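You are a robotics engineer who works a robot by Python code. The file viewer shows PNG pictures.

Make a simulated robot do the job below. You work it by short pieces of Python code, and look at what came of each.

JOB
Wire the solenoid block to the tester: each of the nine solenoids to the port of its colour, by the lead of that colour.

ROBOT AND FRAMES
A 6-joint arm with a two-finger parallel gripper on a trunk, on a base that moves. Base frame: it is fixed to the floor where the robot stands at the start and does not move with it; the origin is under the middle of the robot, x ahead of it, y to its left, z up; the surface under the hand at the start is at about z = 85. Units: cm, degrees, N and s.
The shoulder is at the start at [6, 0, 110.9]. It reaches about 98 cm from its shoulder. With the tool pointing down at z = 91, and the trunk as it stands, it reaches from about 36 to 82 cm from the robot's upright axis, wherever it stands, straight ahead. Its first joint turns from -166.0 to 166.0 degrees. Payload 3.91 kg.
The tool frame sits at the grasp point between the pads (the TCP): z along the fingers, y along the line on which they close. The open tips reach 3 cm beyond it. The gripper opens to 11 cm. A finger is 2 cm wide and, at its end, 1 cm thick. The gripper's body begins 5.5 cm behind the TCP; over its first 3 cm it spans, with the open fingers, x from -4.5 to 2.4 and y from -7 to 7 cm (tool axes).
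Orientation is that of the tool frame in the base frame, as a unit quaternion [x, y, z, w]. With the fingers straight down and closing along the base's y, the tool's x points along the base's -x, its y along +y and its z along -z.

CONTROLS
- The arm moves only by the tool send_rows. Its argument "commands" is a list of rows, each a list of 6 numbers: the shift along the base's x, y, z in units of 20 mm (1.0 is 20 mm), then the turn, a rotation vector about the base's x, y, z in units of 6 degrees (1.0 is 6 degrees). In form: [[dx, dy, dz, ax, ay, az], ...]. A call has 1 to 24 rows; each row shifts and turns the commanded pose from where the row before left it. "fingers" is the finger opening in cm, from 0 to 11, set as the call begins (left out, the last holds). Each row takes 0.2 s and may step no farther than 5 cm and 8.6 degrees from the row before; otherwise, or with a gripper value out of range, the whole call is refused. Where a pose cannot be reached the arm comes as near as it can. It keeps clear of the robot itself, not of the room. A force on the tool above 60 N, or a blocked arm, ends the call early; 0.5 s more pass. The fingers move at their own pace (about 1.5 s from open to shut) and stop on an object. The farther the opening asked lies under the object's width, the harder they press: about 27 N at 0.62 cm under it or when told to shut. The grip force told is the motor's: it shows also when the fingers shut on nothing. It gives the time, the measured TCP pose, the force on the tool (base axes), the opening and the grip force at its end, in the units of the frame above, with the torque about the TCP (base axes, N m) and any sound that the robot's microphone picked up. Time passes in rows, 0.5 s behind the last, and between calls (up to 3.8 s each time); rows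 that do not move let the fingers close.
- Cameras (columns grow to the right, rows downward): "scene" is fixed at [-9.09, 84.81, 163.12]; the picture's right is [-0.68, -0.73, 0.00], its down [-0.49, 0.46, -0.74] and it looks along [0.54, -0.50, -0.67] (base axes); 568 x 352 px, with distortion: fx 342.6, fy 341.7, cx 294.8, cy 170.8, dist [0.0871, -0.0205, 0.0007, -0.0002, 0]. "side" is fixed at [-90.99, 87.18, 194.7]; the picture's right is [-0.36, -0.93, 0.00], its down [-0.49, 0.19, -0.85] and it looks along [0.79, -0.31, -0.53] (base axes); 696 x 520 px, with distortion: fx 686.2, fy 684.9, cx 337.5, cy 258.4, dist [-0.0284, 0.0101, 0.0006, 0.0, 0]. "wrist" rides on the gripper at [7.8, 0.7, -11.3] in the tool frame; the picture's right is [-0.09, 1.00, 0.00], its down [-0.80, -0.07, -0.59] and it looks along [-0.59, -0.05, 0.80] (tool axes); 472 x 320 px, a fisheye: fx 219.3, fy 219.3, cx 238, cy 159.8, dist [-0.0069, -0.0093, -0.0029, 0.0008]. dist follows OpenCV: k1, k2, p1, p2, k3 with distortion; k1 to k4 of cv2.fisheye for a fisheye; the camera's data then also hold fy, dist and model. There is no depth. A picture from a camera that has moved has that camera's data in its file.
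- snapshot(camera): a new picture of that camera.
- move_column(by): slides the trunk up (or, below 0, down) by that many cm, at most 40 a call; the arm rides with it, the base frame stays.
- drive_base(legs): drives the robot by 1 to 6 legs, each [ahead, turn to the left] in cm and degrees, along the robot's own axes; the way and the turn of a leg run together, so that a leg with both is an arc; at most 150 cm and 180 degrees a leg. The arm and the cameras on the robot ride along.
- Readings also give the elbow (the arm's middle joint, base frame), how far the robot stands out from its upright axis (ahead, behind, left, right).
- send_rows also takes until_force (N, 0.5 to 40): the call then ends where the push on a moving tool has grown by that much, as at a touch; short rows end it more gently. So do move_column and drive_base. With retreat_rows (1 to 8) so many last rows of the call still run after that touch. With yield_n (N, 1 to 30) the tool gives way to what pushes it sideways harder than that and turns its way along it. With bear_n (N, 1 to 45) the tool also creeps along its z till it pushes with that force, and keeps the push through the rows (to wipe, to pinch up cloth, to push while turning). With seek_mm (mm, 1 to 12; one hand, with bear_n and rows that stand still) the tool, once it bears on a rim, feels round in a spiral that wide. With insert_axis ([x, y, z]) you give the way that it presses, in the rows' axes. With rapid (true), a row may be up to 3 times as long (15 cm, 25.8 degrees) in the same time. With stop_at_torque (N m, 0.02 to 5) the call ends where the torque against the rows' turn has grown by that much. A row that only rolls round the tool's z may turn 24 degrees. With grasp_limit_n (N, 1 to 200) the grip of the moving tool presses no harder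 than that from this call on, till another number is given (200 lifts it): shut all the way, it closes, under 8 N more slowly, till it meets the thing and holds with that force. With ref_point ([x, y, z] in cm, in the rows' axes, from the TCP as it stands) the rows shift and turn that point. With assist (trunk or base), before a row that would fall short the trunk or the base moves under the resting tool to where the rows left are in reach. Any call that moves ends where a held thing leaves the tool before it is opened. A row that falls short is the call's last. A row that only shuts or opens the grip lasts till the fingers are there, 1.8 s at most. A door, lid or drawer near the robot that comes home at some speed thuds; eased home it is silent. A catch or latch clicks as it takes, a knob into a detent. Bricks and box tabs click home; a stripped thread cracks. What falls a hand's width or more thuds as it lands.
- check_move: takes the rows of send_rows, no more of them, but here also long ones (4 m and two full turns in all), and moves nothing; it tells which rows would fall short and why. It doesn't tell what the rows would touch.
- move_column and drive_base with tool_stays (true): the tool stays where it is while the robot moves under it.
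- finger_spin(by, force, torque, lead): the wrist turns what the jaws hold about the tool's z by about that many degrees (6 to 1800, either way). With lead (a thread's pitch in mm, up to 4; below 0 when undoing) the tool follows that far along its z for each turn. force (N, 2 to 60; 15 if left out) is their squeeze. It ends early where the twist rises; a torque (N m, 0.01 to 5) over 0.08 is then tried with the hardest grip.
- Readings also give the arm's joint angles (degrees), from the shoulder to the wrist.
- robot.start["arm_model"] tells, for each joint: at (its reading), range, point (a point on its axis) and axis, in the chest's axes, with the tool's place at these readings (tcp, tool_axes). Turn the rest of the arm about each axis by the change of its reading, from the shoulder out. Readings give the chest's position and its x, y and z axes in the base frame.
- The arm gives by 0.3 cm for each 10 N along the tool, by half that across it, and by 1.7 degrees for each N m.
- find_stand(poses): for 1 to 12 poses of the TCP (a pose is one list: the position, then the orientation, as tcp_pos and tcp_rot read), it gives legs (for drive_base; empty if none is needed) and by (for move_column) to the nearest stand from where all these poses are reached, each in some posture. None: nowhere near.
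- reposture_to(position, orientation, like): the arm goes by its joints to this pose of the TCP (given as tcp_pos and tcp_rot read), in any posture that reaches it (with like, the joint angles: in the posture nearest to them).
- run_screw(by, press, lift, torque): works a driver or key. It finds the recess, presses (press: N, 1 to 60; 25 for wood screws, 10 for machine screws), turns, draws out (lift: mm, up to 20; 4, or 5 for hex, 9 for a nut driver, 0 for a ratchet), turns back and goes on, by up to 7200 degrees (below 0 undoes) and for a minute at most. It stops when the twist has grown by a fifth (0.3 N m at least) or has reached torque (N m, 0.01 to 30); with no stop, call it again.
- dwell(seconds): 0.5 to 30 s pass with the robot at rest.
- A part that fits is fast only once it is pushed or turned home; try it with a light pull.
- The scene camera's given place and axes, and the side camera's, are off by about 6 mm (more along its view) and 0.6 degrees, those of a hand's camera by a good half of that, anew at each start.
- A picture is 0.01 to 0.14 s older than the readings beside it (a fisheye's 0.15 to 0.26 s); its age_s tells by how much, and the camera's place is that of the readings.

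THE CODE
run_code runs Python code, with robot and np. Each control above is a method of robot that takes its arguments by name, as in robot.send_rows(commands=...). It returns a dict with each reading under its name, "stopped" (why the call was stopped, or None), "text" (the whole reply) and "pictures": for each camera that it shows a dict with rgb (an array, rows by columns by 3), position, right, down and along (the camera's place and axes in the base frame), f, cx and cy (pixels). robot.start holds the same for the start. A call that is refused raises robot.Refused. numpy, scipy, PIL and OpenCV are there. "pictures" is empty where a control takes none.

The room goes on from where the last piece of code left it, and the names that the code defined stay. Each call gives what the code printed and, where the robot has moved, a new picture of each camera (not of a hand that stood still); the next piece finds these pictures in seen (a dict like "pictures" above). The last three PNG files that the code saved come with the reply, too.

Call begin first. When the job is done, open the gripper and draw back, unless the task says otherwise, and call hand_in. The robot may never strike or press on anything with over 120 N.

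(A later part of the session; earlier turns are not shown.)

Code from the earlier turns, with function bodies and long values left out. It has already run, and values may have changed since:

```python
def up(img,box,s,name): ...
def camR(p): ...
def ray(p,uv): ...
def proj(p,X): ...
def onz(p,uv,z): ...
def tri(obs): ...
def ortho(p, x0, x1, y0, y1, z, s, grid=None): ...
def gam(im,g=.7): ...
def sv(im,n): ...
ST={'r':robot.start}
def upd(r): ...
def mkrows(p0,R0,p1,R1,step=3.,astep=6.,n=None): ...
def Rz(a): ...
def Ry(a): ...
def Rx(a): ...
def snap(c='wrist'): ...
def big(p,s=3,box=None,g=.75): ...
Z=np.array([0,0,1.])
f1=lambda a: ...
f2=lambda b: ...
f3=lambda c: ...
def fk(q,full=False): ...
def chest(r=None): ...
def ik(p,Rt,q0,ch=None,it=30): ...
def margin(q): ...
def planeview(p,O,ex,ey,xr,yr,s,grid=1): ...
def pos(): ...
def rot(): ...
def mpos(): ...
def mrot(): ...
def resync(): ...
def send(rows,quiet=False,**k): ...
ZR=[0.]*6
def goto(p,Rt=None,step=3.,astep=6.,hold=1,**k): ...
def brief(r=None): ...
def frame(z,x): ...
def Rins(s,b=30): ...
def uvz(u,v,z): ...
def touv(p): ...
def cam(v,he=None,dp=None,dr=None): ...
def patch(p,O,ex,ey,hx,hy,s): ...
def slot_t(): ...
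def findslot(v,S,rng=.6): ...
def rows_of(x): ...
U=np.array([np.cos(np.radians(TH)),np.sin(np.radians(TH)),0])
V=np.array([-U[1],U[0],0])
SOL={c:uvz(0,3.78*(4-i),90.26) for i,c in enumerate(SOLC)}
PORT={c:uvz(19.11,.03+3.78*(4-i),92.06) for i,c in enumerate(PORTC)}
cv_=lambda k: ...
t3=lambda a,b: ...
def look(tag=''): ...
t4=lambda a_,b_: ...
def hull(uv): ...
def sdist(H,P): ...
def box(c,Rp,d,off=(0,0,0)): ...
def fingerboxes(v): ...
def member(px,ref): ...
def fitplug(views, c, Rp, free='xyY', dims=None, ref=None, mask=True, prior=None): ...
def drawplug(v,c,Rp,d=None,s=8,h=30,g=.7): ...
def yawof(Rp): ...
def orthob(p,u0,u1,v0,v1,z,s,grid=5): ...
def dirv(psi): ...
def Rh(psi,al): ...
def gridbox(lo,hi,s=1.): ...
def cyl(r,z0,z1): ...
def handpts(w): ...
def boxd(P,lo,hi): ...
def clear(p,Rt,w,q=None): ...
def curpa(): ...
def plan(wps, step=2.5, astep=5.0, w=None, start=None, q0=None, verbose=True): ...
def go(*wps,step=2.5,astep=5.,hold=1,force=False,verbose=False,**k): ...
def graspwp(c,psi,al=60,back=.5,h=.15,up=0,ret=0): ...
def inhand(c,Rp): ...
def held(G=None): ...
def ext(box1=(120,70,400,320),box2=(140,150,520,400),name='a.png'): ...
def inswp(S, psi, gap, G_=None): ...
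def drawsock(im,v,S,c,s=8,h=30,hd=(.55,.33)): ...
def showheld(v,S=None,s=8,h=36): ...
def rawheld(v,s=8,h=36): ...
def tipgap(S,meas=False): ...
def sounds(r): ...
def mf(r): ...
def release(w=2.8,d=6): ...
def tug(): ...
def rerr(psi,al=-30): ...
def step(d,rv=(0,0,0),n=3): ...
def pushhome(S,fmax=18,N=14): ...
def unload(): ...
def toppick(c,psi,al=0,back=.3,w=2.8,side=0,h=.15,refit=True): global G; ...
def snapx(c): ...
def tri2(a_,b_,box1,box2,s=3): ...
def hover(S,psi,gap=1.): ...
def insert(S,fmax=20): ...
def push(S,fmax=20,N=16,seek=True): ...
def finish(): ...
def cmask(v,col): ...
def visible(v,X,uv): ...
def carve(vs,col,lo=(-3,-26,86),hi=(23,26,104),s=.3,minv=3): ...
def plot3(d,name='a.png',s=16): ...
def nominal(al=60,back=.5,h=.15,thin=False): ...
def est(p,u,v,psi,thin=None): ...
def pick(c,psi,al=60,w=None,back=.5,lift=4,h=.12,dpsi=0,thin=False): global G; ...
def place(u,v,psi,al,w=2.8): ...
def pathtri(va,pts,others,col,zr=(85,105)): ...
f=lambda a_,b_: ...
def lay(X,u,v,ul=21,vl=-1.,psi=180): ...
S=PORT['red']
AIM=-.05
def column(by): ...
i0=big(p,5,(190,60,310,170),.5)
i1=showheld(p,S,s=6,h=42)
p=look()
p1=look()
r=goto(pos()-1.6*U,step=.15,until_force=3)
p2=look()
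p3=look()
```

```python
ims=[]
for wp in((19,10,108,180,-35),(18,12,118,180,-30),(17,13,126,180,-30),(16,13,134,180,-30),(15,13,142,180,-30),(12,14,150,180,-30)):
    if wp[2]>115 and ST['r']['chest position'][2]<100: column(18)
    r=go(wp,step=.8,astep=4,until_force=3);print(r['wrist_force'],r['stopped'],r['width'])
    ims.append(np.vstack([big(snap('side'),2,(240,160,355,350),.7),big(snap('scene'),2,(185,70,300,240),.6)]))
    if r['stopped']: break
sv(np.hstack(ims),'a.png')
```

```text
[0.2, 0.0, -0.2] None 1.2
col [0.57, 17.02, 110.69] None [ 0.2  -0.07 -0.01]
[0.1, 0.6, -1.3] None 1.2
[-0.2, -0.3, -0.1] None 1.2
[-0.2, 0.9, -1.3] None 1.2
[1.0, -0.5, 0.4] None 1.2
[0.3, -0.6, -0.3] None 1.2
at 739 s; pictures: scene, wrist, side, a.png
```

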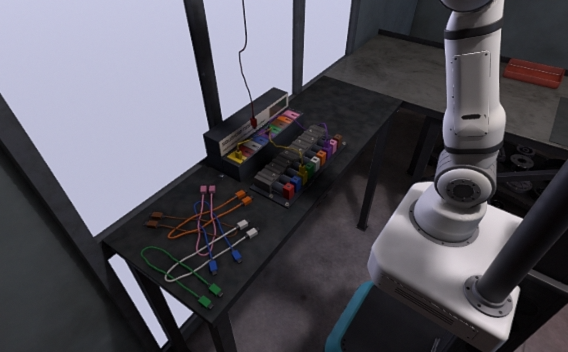

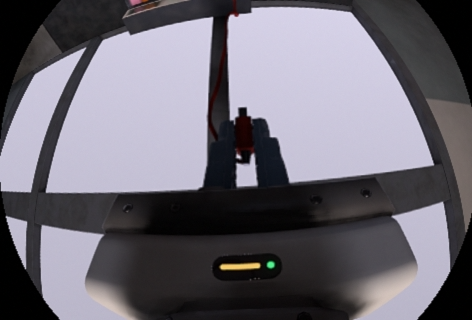

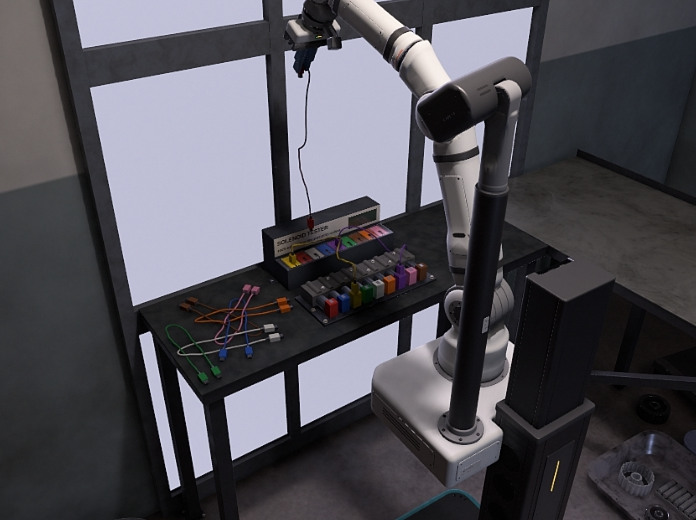

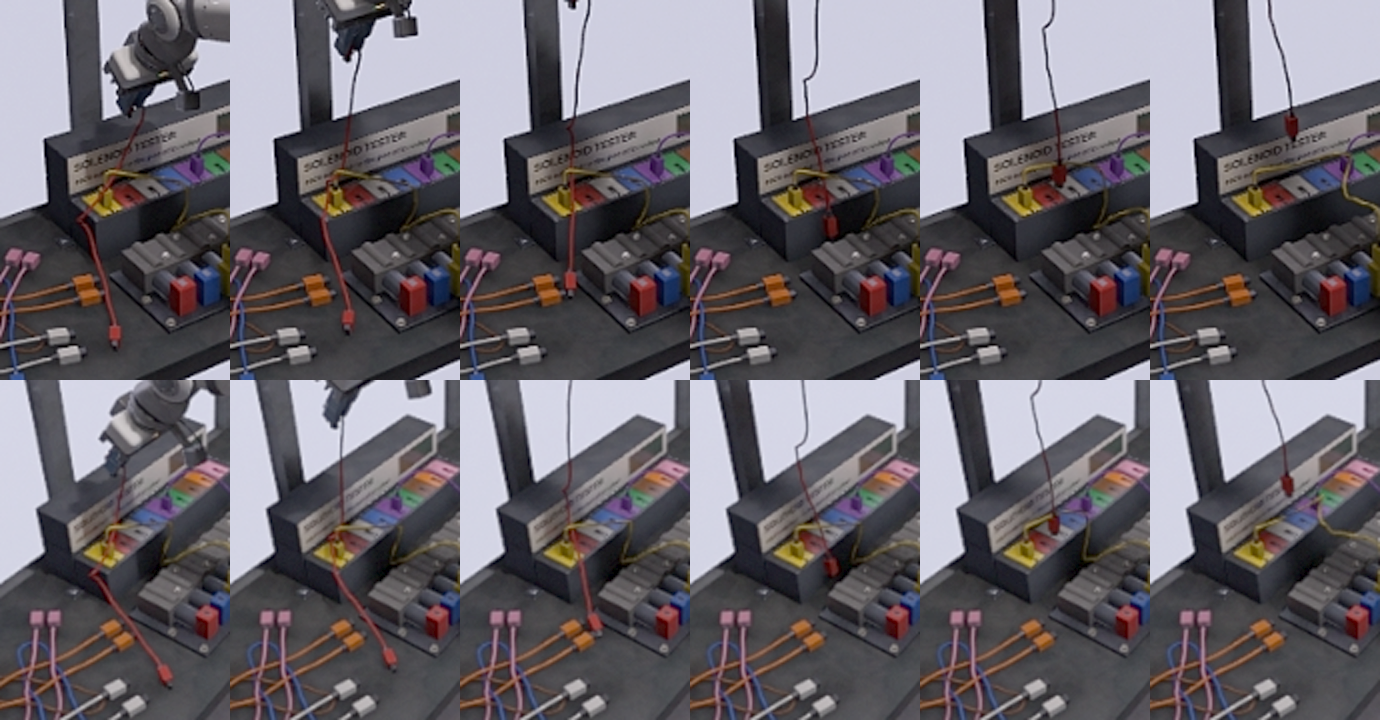

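```python
go((-7,28,146,180,-30),step=1.3);upd(robot.dwell(seconds=3))
ext((200,60,340,240),(260,170,400,350))
sv(np.hstack([big(snap('scene'),7,(215,110,315,190),.6),big(snap('side'),7,(275,220,375,300),.6)]),'b.png')
```

```text
at 748 s; pictures: scene, wrist, side, a.png, b.png
```

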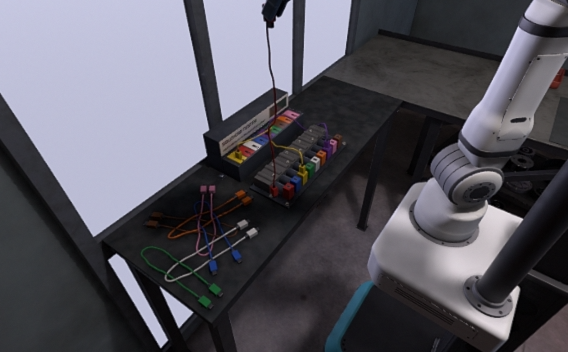

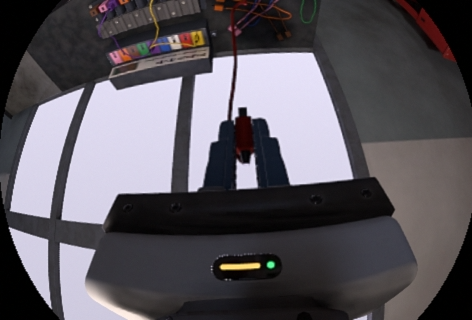

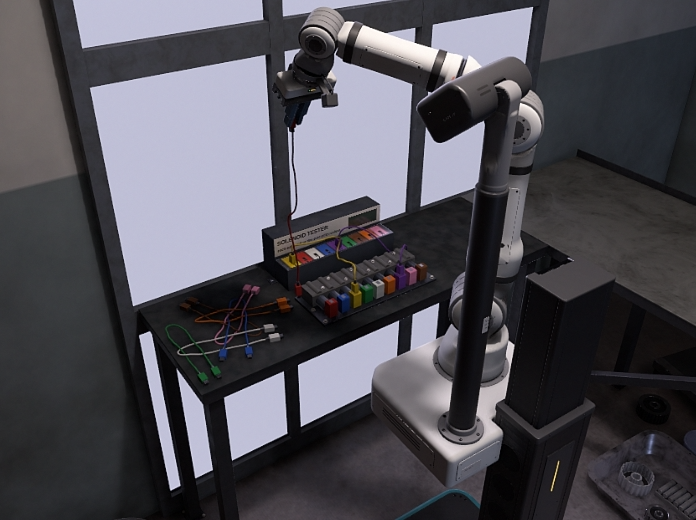

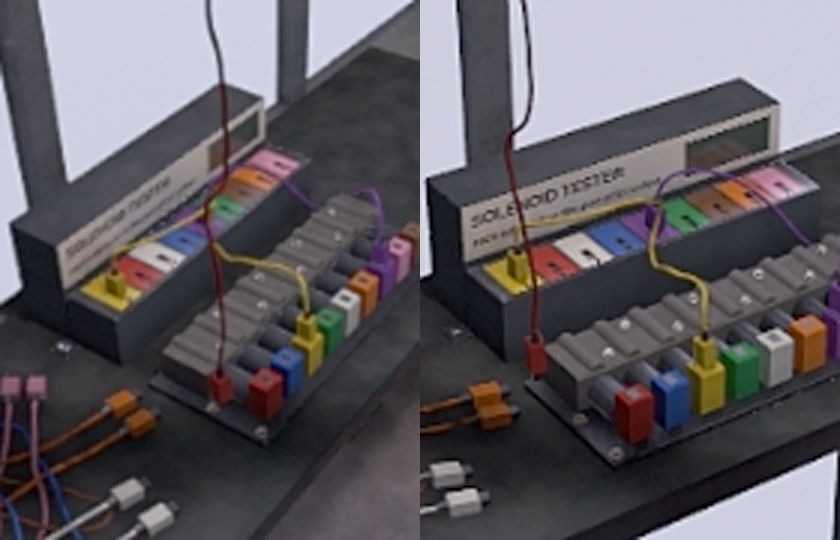

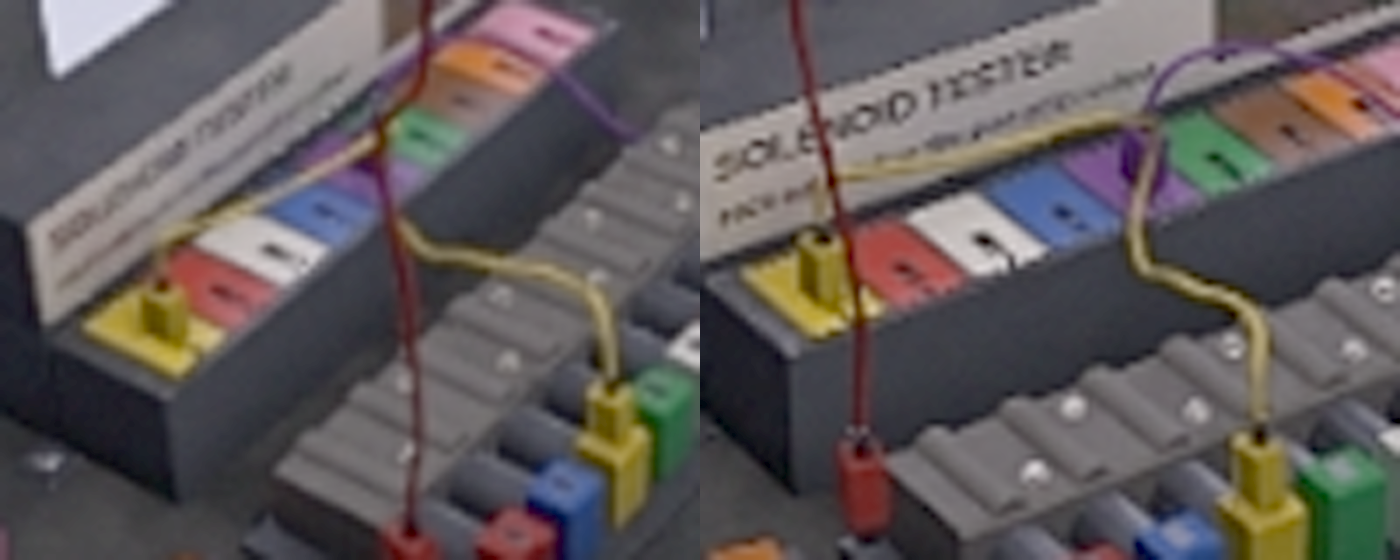

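```python
X=tri2((219,388),(536,356),(200,60,340,240),(260,170,400,350))
go((-7,28,146,270,-30),step=1.,astep=3,verbose=True);upd(robot.dwell(seconds=3))
ext((200,60,340,240),(260,170,400,350))
S=SOL['red']
c0,A0=chest()
for dz in(0,-10,-20,-30):
    q,e=ik(uvz(*inswp(S,180,-1)[:3]),Rh(180,-35),[-10,0,0,130,0,20,0],(c0+dz*Z,A0));print(dz,q,e,margin(q))
```

```text
[ -3.76  27.02 100.69] [array([-0.1,  0.2]), array([ 0.1, -0.1])]
plan ok n 31 margin 22 err 0.00 jump 4 minJ6 75 q [-20.  -3.   0.  79.  28.  93. -67.] {}
0 [-19.43  22.52   0.   146.91  24.86 -25.15  -7.72] 0.00014393727647105 0.08562203776909882
-10 [ -19.43    4.61    0.    144.32 -103.84   10.6   119.11] 0.0024035064013521643 2.6752987375876103
-20 [-19.44  -8.04   0.   136.98 -31.22  20.16  44.68] 0.009329969567073168 10.019318452113737
-30 [-19.43 -14.81   0.   125.95 -17.48  36.51  29.24] 0.002683252077403536 21.049255975356317
at 759 s; pictures: scene, wrist, side, a.png
```

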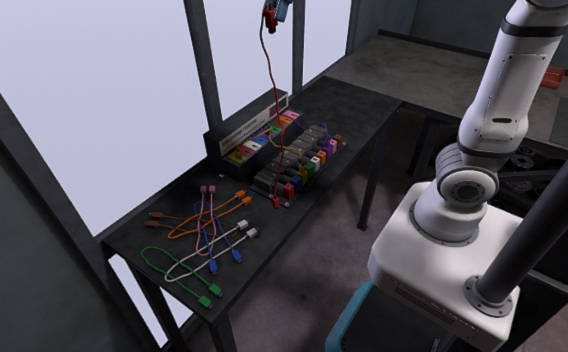

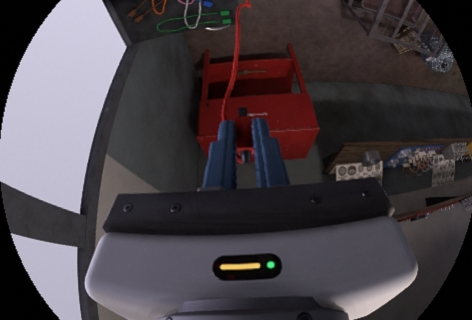

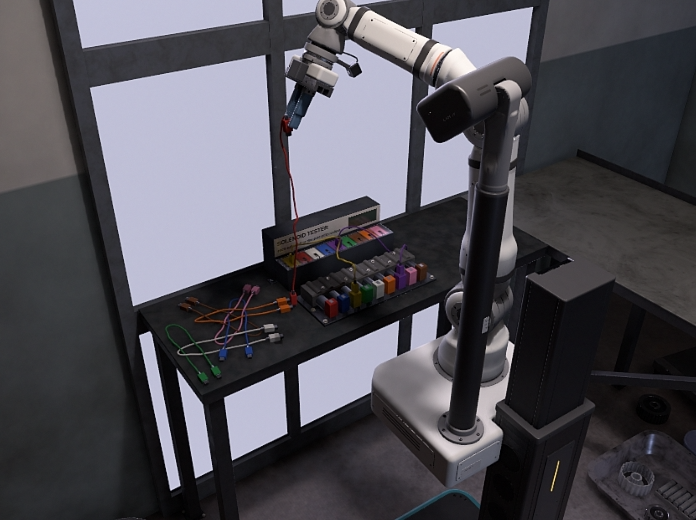

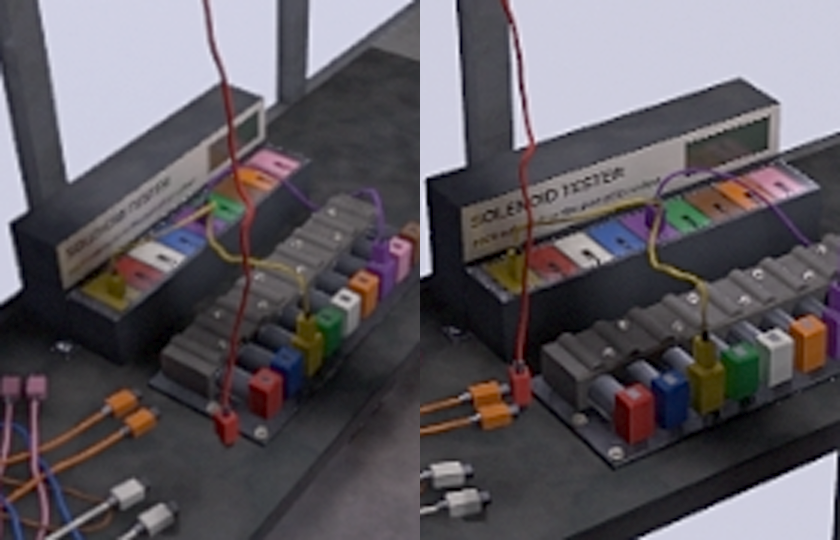

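```python
X=tri2((226,425),(520,386),(200,60,340,240),(260,170,400,350))
lay(X,-4,27.3,psi=270,vl=0)
i0=big(snap('scene'),5,(200,150,320,260),.7)
go((14,26,112,180,-35),step=1.2,verbose=True)
column(-28)
go((11,19,104,180,-35),(6,16,101,180,-35),inswp(S,180,3),step=1.,verbose=True)
go(inswp(S+AIM*dirv(180),180,1.),step=.5,hold=2);brief()
p=look();sv(np.hstack([showheld(p,S,s=6,h=42),big(p,3,(150,0,330,168),.65)]),'b.png')
sv(np.hstack([i0,big(snap('scene'),5,(200,150,320,260),.7)]),'a.png')
```

```text
[ -7.07  30.42 101.1 ] [array([-0.2,  0.4]), array([ 0.3, -0.3])]
offset [ -0.06   2.42 -44.92] touch at -3.938183620447786 24.87862408052659 132.11815864032818
plan ok n 19 margin 39 err 0.00 jump 14 minJ6 21 q [-26.  18.   0. 108. -34.  25.  52.] {}
col [0.47, 16.98, 83.16] None [ 0.11 -0.05  0.15]
plan ok n 28 margin 23 err 0.01 jump 2 minJ6 39 q [-19. -15.   0. 124. -16.  39.  28.] {}
t 789.9 pos [43.09, 36.07, 95.79] F [-0.4, -0.3, -0.3] w 1.2 gf 26.8 J [-19.5, -14.4, 0.0, 126.1, -17.6, 35.9, 29.7] stop None
   > mean force: [0.38, -0.21, 0.0]
at 790 s; pictures: scene, wrist, side, b.png, a.png
```

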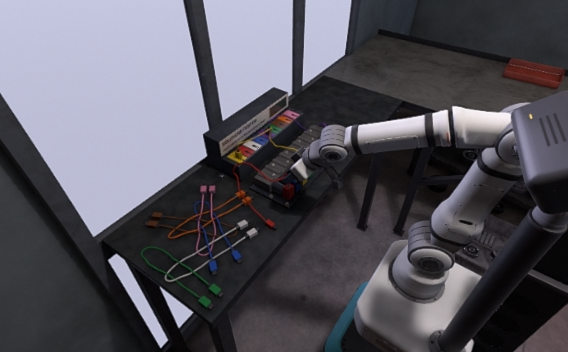

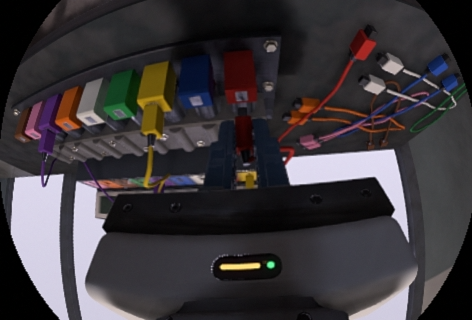

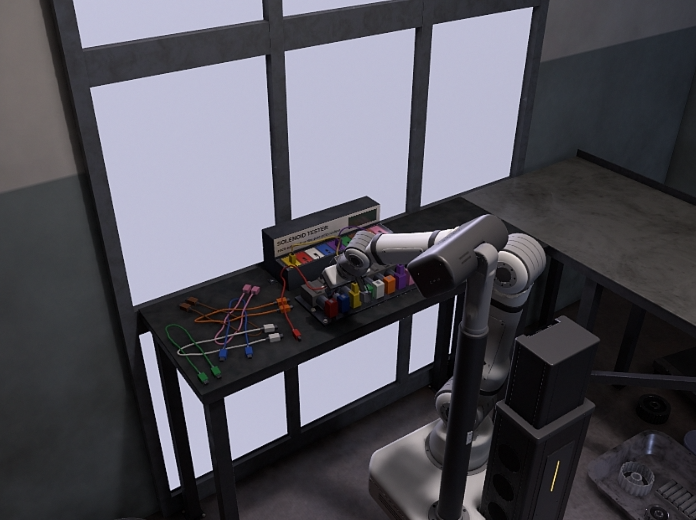

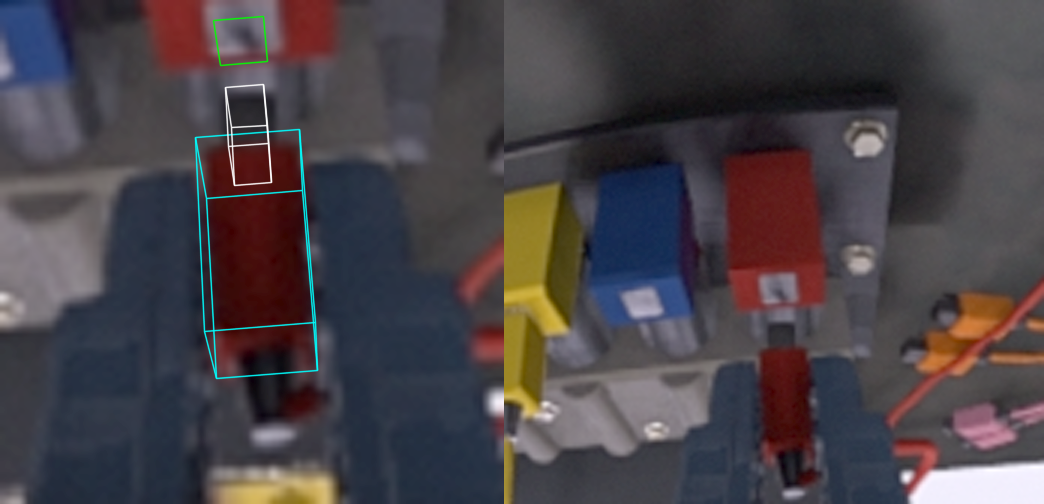

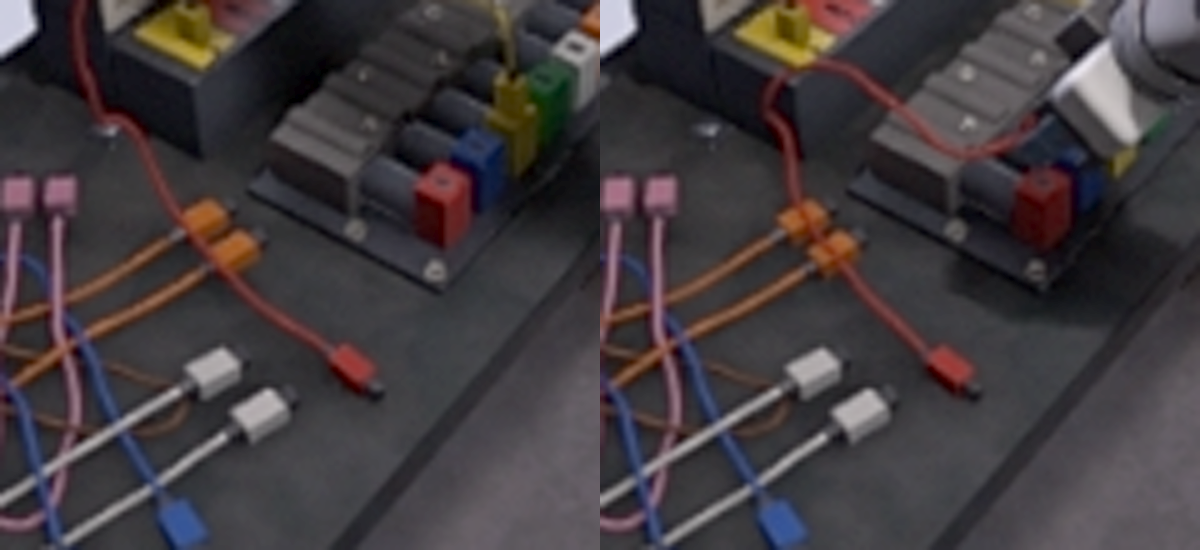

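```python
def push(S,fmax=19,N=18):
    F=mf(step([0,0,0]));log=[];ok=False;stuck=0;g=tipgap(S,True);z0=g[2]
    for i in range(N):
        cap=fmax if (g[2]<-.25 or z0-g[2]>.25 and g[2]<-.1) else 9
        lat=np.array([F[0],F[1],0]);go_=F[2]<cap-2
        d=np.clip(lat*.014,-.07,.07)*(np.linalg.norm(lat)>1.0)+np.array([0,0,-.13 if go_ else 0])
        r=step(d);F=mf(r);g=tipgap(S,True);log.append('%.2f:%.0f,%.0f,%.0f'%(g[2],F@U,F@V,F[2]))
        if sounds(r): ok=True;break
        stuck=stuck+1 if (not go_ and np.linalg.norm(F[:2])<1.5) else 0
        if stuck>=2: break
    print(' '.join(log),g,sounds(r))
    if not ok: unload()
    resync();return ok
def insert(S,fmax=19):
    g0=tipgap(S)
    r=goto(pos()-(g0[2]+1.0)*Z,step=.1,until_force=4,hold=0,quiet=True);snd=sounds(r);print('touch',tipgap(S),r['wrist_force'],snd)
    if snd: return True
    if tipgap(S)[2]>.33: raise RuntimeError('early touch')
    return push(S,fmax)
def finish(w=2.8):
    unload()
    if not tug(): raise RuntimeError('tug failed')
    release(w);return look()
ok=insert(S)
if ok:
    p=finish(2.5);i1=big(p,3,(140,0,332,200),.65)
    go((-3,16,112,180,-35),(2,16,112,180,0),fingers=11);column(28)
    go((4,22,108,180,0));pa=look();go((20,8,110,180,0));pb=look();go((12,4,110,180,-20));pc=look()
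    sv(np.hstack([i1,orthob(pa,-8,22,12,42,85.6,20)]),'b.png')
    sv(np.hstack([big(pb,3,(120,0,360,180),.65),big(pc,3,(120,0,360,180),.65)]),'a.png')
else: p=look();sv(np.hstack([showheld(p,S,s=6,h=42),rawheld(p,s=6,h=42)]),'b.png')
```

```text
touch [ 0.03  0.12 -0.09] [0.4, -0.4, 1.8] []
-0.11:-0,-0,4 -0.12:0,-1,7 -0.12:-0,-0,9 -0.12:-0,-0,8 -0.12:-0,-0,8 [ 0.02  0.14 -0.12] []
at 802 s; pictures: scene, wrist, side, b.png
```

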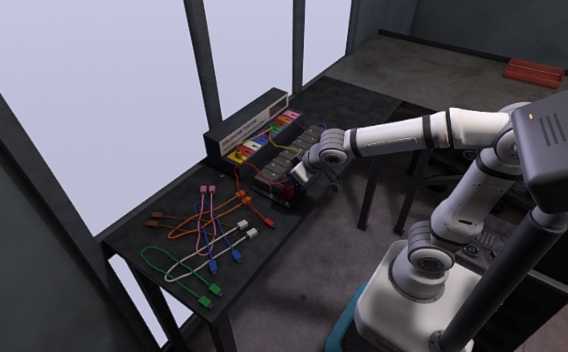

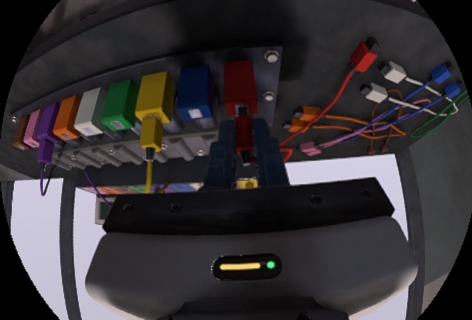

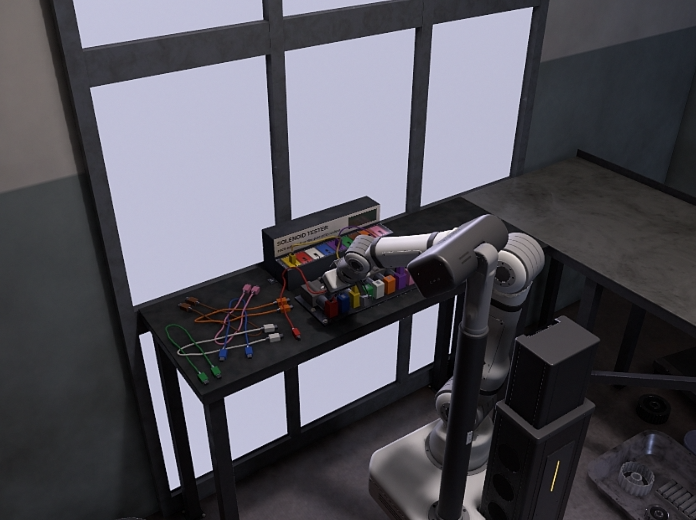

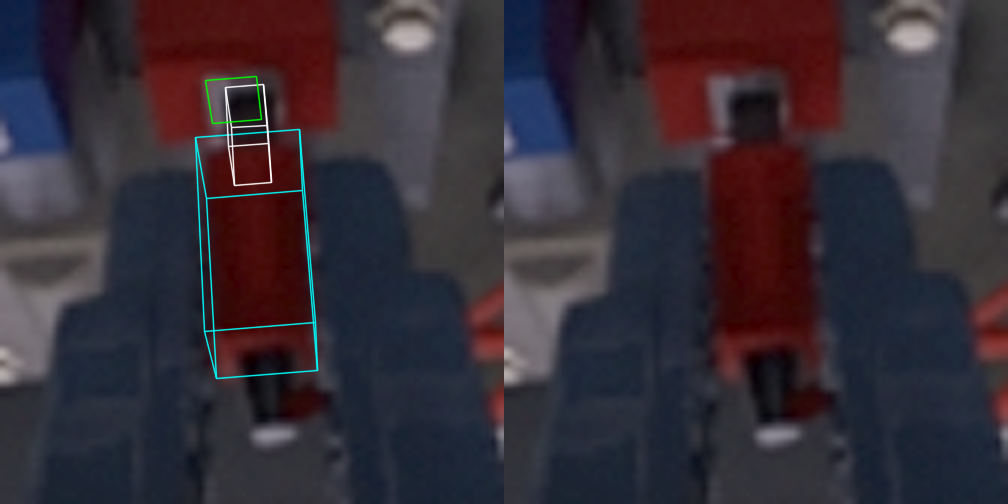

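```python
def seekpush(S):
    r=send([ZR]*4,bear_n=9,seek_mm=3,insert_axis=[0,0,-1],quiet=True);print('seek',tipgap(S),r['wrist_force'],sounds(r),r['stopped'][:70] if r['stopped'] else None)
    if sounds(r): return True
    return push(S)
def retry(S,du,dv):
    goto(pos()+.25*Z,step=.2,hold=0);goto(pos()+du*U+dv*V);return insert(S)
ok=retry(S,-.03,-.13)
if not ok: ok=seekpush(S)
if ok:
    p=finish(2.5);i1=big(p,3,(140,0,332,200),.65)
    go((-3,16,112,180,-35),(2,16,112,180,0),fingers=11);column(28)
    go((4,22,108,180,0));pa=look();go((20,8,110,180,0));pb=look();go((12,4,110,180,-20));pc=look()
    sv(np.hstack([i1,orthob(pa,-8,22,12,42,85.6,20)]),'b.png')
    sv(np.hstack([big(pb,3,(120,0,360,180),.65),big(pc,3,(120,0,360,180),.65)]),'a.png')
else: p=look();sv(np.hstack([showheld(p,S,s=6,h=42),rawheld(p,s=6,h=42)]),'b.png')
```

```text
touch [ 0.11 -0.02 -0.11] [-0.5, -0.3, 0.9] []
-0.11:-0,0,2 -0.13:-0,-0,6 -0.15:0,-0,8 -0.15:0,-0,9 -0.15:-0,-0,9 [ 0.1   0.01 -0.15] []
seek [-0.46  0.07 -0.67] [1.2, -4.3, 0.5] [] stopped in row 4: it sank and bears again, or is held from two sides; 
-0.67:0,-1,3 -0.67:0,-0,5 -0.67:1,-1,9 -0.67:1,-1,11 -0.69:1,-1,13 -0.83:1,-1,10 [-0.47 -0.03 -0.83] ['heard: snap']
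tug [-2.5] rise 0.01 []
col [0.55, 16.94, 110.96] None [ 0.16 -0.   -0.12]
at 854 s; pictures: scene, wrist, side, b.png, a.png
```

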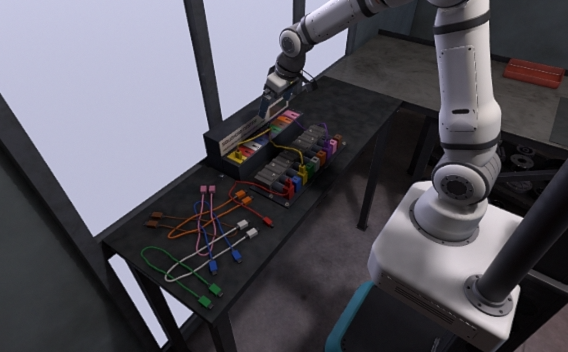

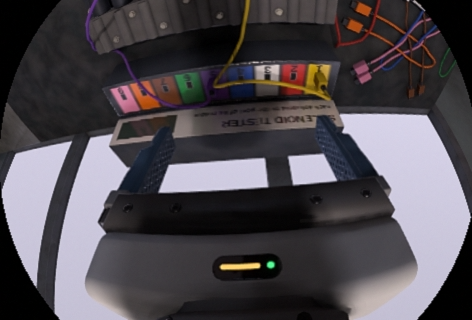

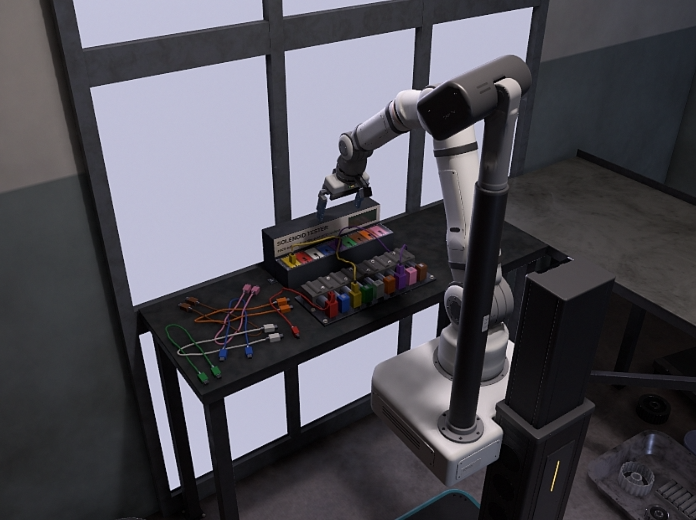

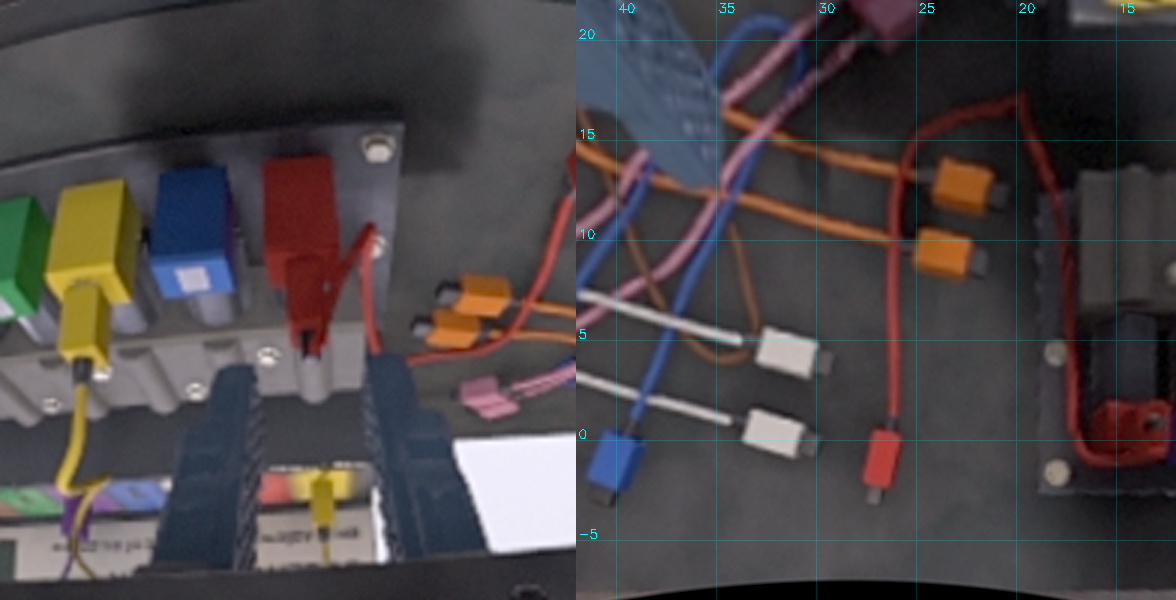

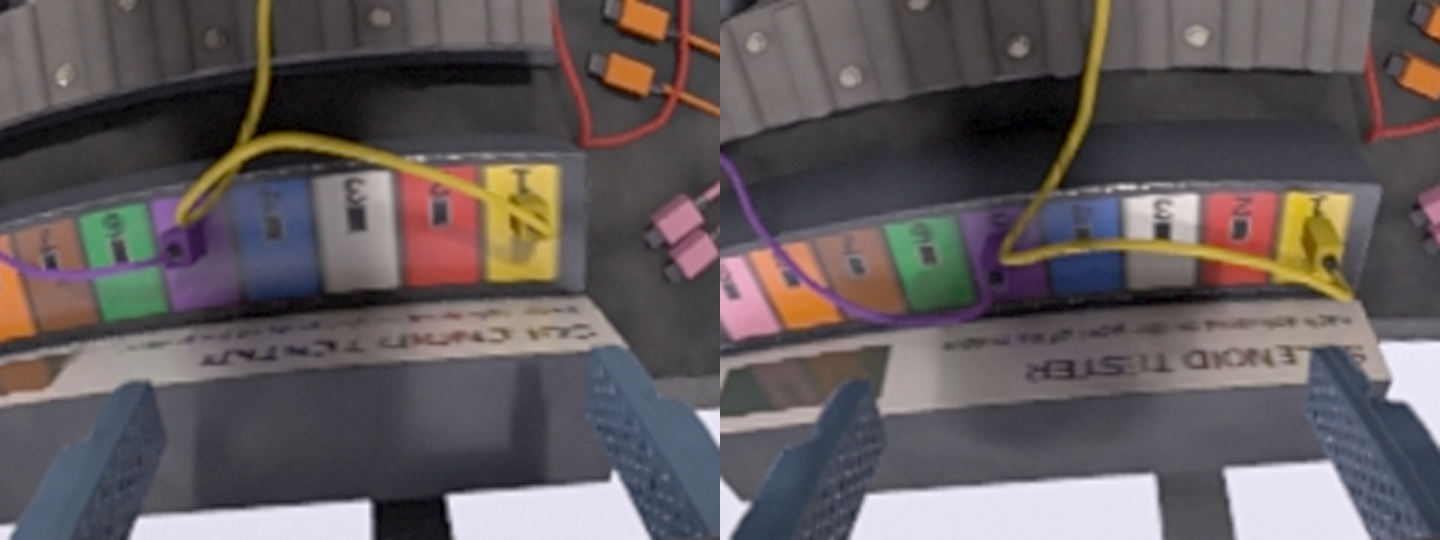

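```python
f3_=lambda a_,b_:(120+a_/3-.33,b_/3-.33)
pathtri(pb,[f3_(*q) for q in[(500,205),(440,180),(370,155),(290,140),(230,165),(185,215),(250,140),(265,60)]],[pc,pa],'yellow',(92.5,104))
cB,psi,th=est(pa,-1,26.7,168)
go((4,26,110,180,10),graspwp(cB,psi+8,52,up=8),fingers=4.2,verbose=True)
pick(cB,psi,52,dpsi=8,thin=th)
S=PORT['red']
go((2,26,102,180,20),(4,22,110,180,-20),step=1.2);column(-18)
go((6,13,110,180,-38),inswp(S+1.*U,180,9),inswp(S+1.*U,180,2.),step=1.,verbose=True)
go(inswp(S+AIM*dirv(180),180,1.),step=.5,hold=2);brief()
p=look();sv(np.hstack([showheld(p,S,s=6,h=42),big(p,3,(150,0,330,168),.55)]),'b.png')
ext((170,90,330,250),(220,190,380,350))
```

```text
[18.78 14.16 92.5 ] -10.0
[16.41 10.89 98.25] -2.9
[15.24  8.54 98.85] 4.1
[14.37  6.01 99.5 ] 19.6
[15.9   2.51 92.5 ] 4.9
[17.2   1.05 95.8 ] 10.8
[14.91  3.54 92.5 ] 2.9
[11.44  4.77 93.6 ] -4.4
plug flat [-0.96 26.66 85.62] 168.9 0.171
plug thin [-0.98 26.63 85.81] 167.8 0.097
plan ok n 19 margin 22 err 0.00 jump 4 minJ6 37 q [-19.  52.   0.  85.  18.  93.  15.] {}
refit [-0.05  0.06  0.  ] 0.149
held w 1.21 27.1
col [0.57, 16.85, 93.18] None [ 0.05  0.05 -0.06]
plan ok n 31 margin 33 err 0.00 jump 3 minJ6 21 q [ -8.  15.   0. 107. -12.  21.  16.] {}
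t 880.7 pos [62.33, 36.69, 97.55] F [0.8, 0.9, -0.1] w 1.21 gf 27.3 J [-8.0, 14.0, 0.0, 109.7, -12.9, 18.7, 17.6] stop None
   > mean force: [-0.1, 0.31, -0.15]
at 881 s; pictures: scene, wrist, side, c.png, b.png, a.png
```

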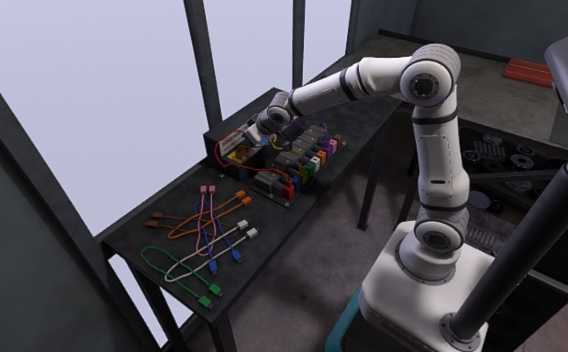

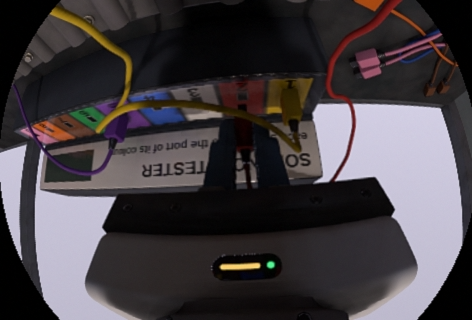

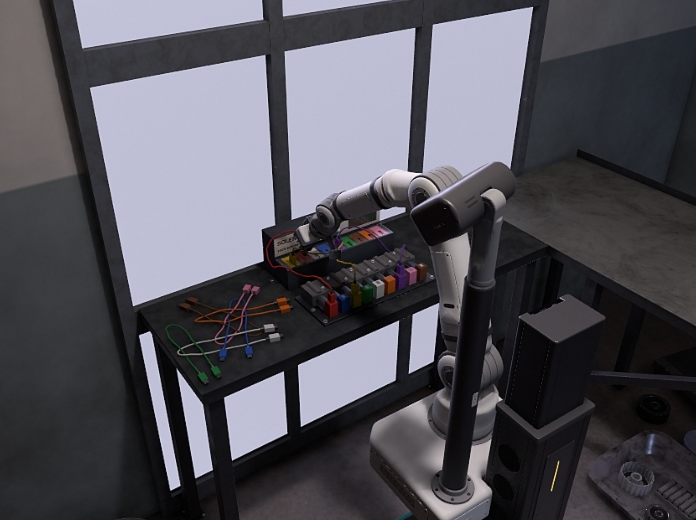

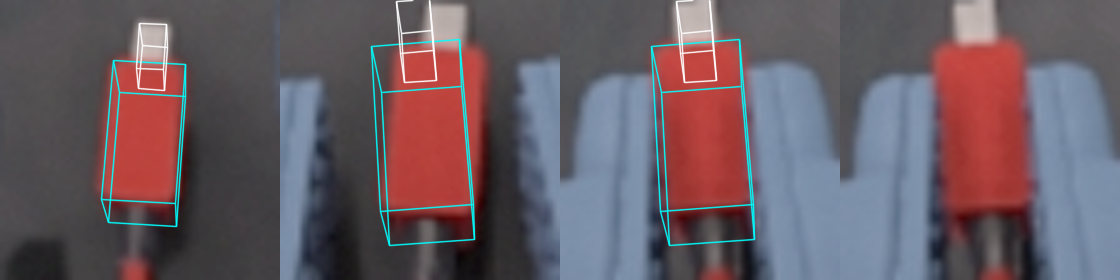

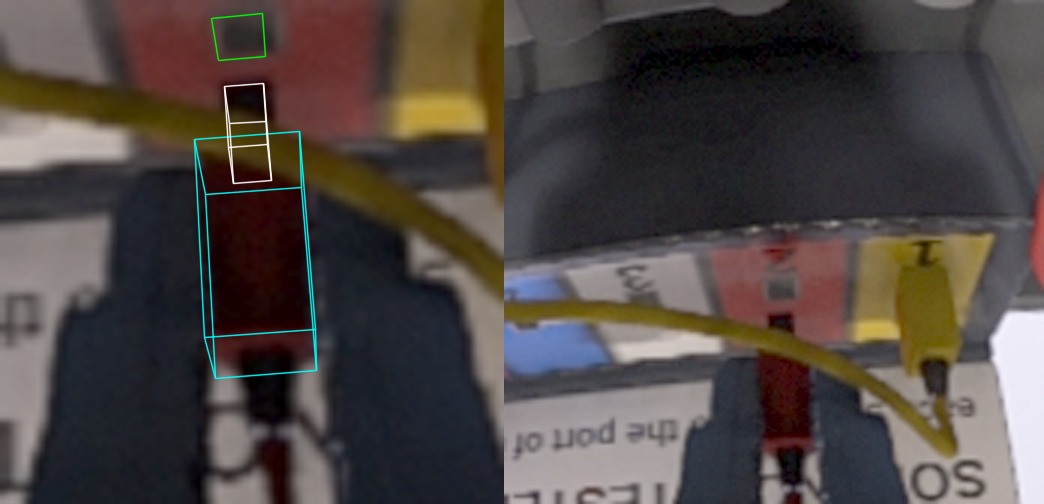

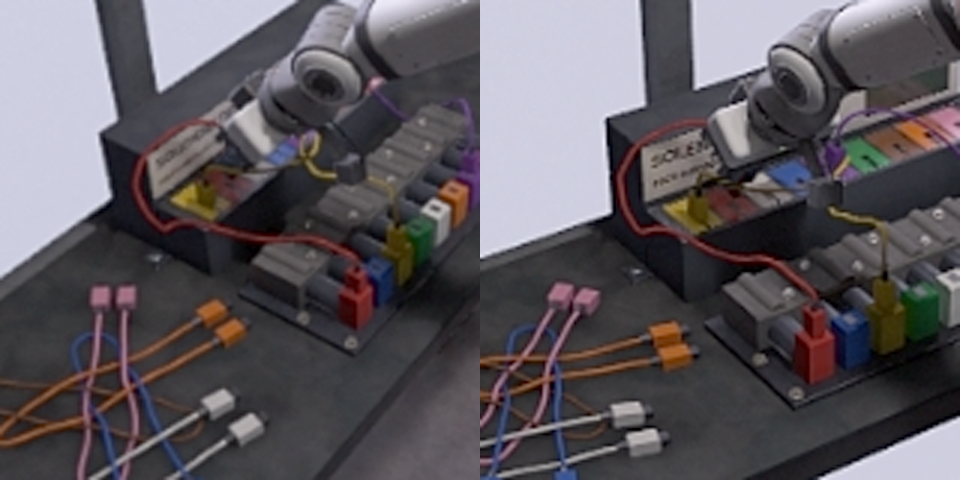

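```python
goto(pos()+.06*V)
ok=insert(S)
if not ok: ok=seekpush(S)
if ok:
    p=finish(2.5);i1=big(p,3,(140,0,332,200),.65)
    go((13,11,112,180,-35),(10,11,113,180,0),fingers=11);column(18);p=look()
    sv(np.hstack([i1,big(p,3,(90,0,390,200),.65)]),'b.png')
    ext((180,70,370,230),(240,180,460,340))
else: p=look();sv(np.hstack([showheld(p,S,s=6,h=42),rawheld(p,s=6,h=42)]),'b.png')
```

```text
touch [-0.06  0.16 -0.1 ] [-0.2, 0.1, 0.3] []
-0.14:1,-0,3 -0.25:2,0,4 -0.22:2,-1,4 -0.32:0,0,5 -0.36:2,1,6 -0.37:1,-0,7 -0.41:0,-0,9 -0.43:2,1,11 -0.46:0,-0,11 -0.54:0,-1,13 -0.98:1,0,10 [ 0.17  0.1  -0.98] ['heard: snap']
tug [0.9, -2.0, -4.5] rise 0.13 []
Traceback (most recent call last):
  File "code80", line 6, in <module>
    p=finish(2.5);i1=big(p,3,(140,0,332,200),.65)
  File "code77", line 23, in finish
    if not tug(): raise RuntimeError('tug failed')
                  ^^^^^^^^^^^^^^^^^^^^^^^^^^^^^^^^
RuntimeError: tug failed
at 901 s; pictures: scene, wrist, side
```

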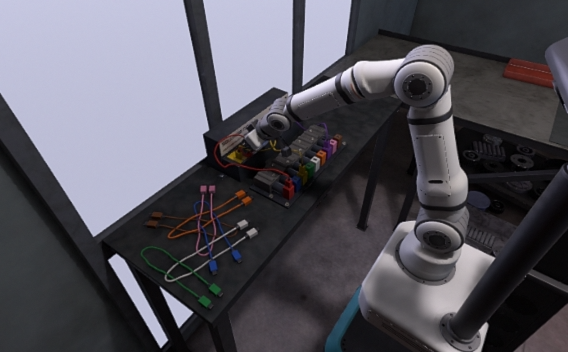

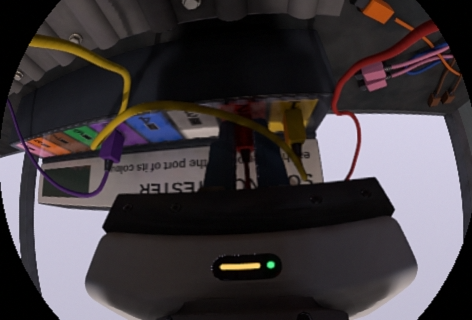

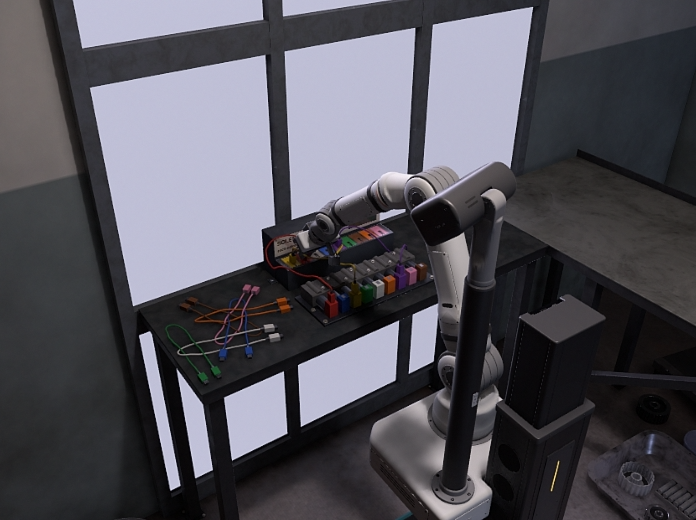

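```python
def tug():
    z0=mpos();out=[];tot=0
    for i in range(6):
        r=step([0,0,.07]);tot+=.07;out.append(round(float(mf(r)[2]),1))
        if out[-1]<-1.7 or mpos()[2]-z0[2]>.3: break
    rise=mpos()[2]-z0[2];r=step([0,0,-tot],n=2);resync()
    print('tug',out,'rise %.2f'%rise,sounds(r));return out[-1]<-1.5 and rise<.22
for i in range(5):
    r=step([0,0,-.12]);print(tipgap(S,True),mf(r),sounds(r))
    if mf(r)[2]>10: break
p=finish(2.5);i1=big(p,3,(140,0,332,200),.65)
go((13,11,112,180,-35),(10,11,113,180,0),fingers=11);column(18);p=look()
sv(np.hstack([i1,big(p,3,(90,0,390,200),.65)]),'b.png')
ext((180,70,370,230),(240,180,460,340))
```

```text
[ 0.22  0.04 -0.87] [-0.63 -0.54  4.13] []
[ 0.21  0.04 -0.87] [-0.18 -0.52  5.65] []
[ 0.23  0.04 -0.87] [-0.11 -0.44  7.56] []
[ 0.22  0.04 -0.87] [-0.13 -0.23  9.56] []
[ 0.12  0.05 -1.03] [-0.27 -0.27 10.04] []
tug [0.5, -1.8] rise 0.01 []
col [0.58, 16.9, 110.95] None [ 0.01  0.05 -0.14]
at 922 s; pictures: scene, wrist, side, b.png, a.png
```

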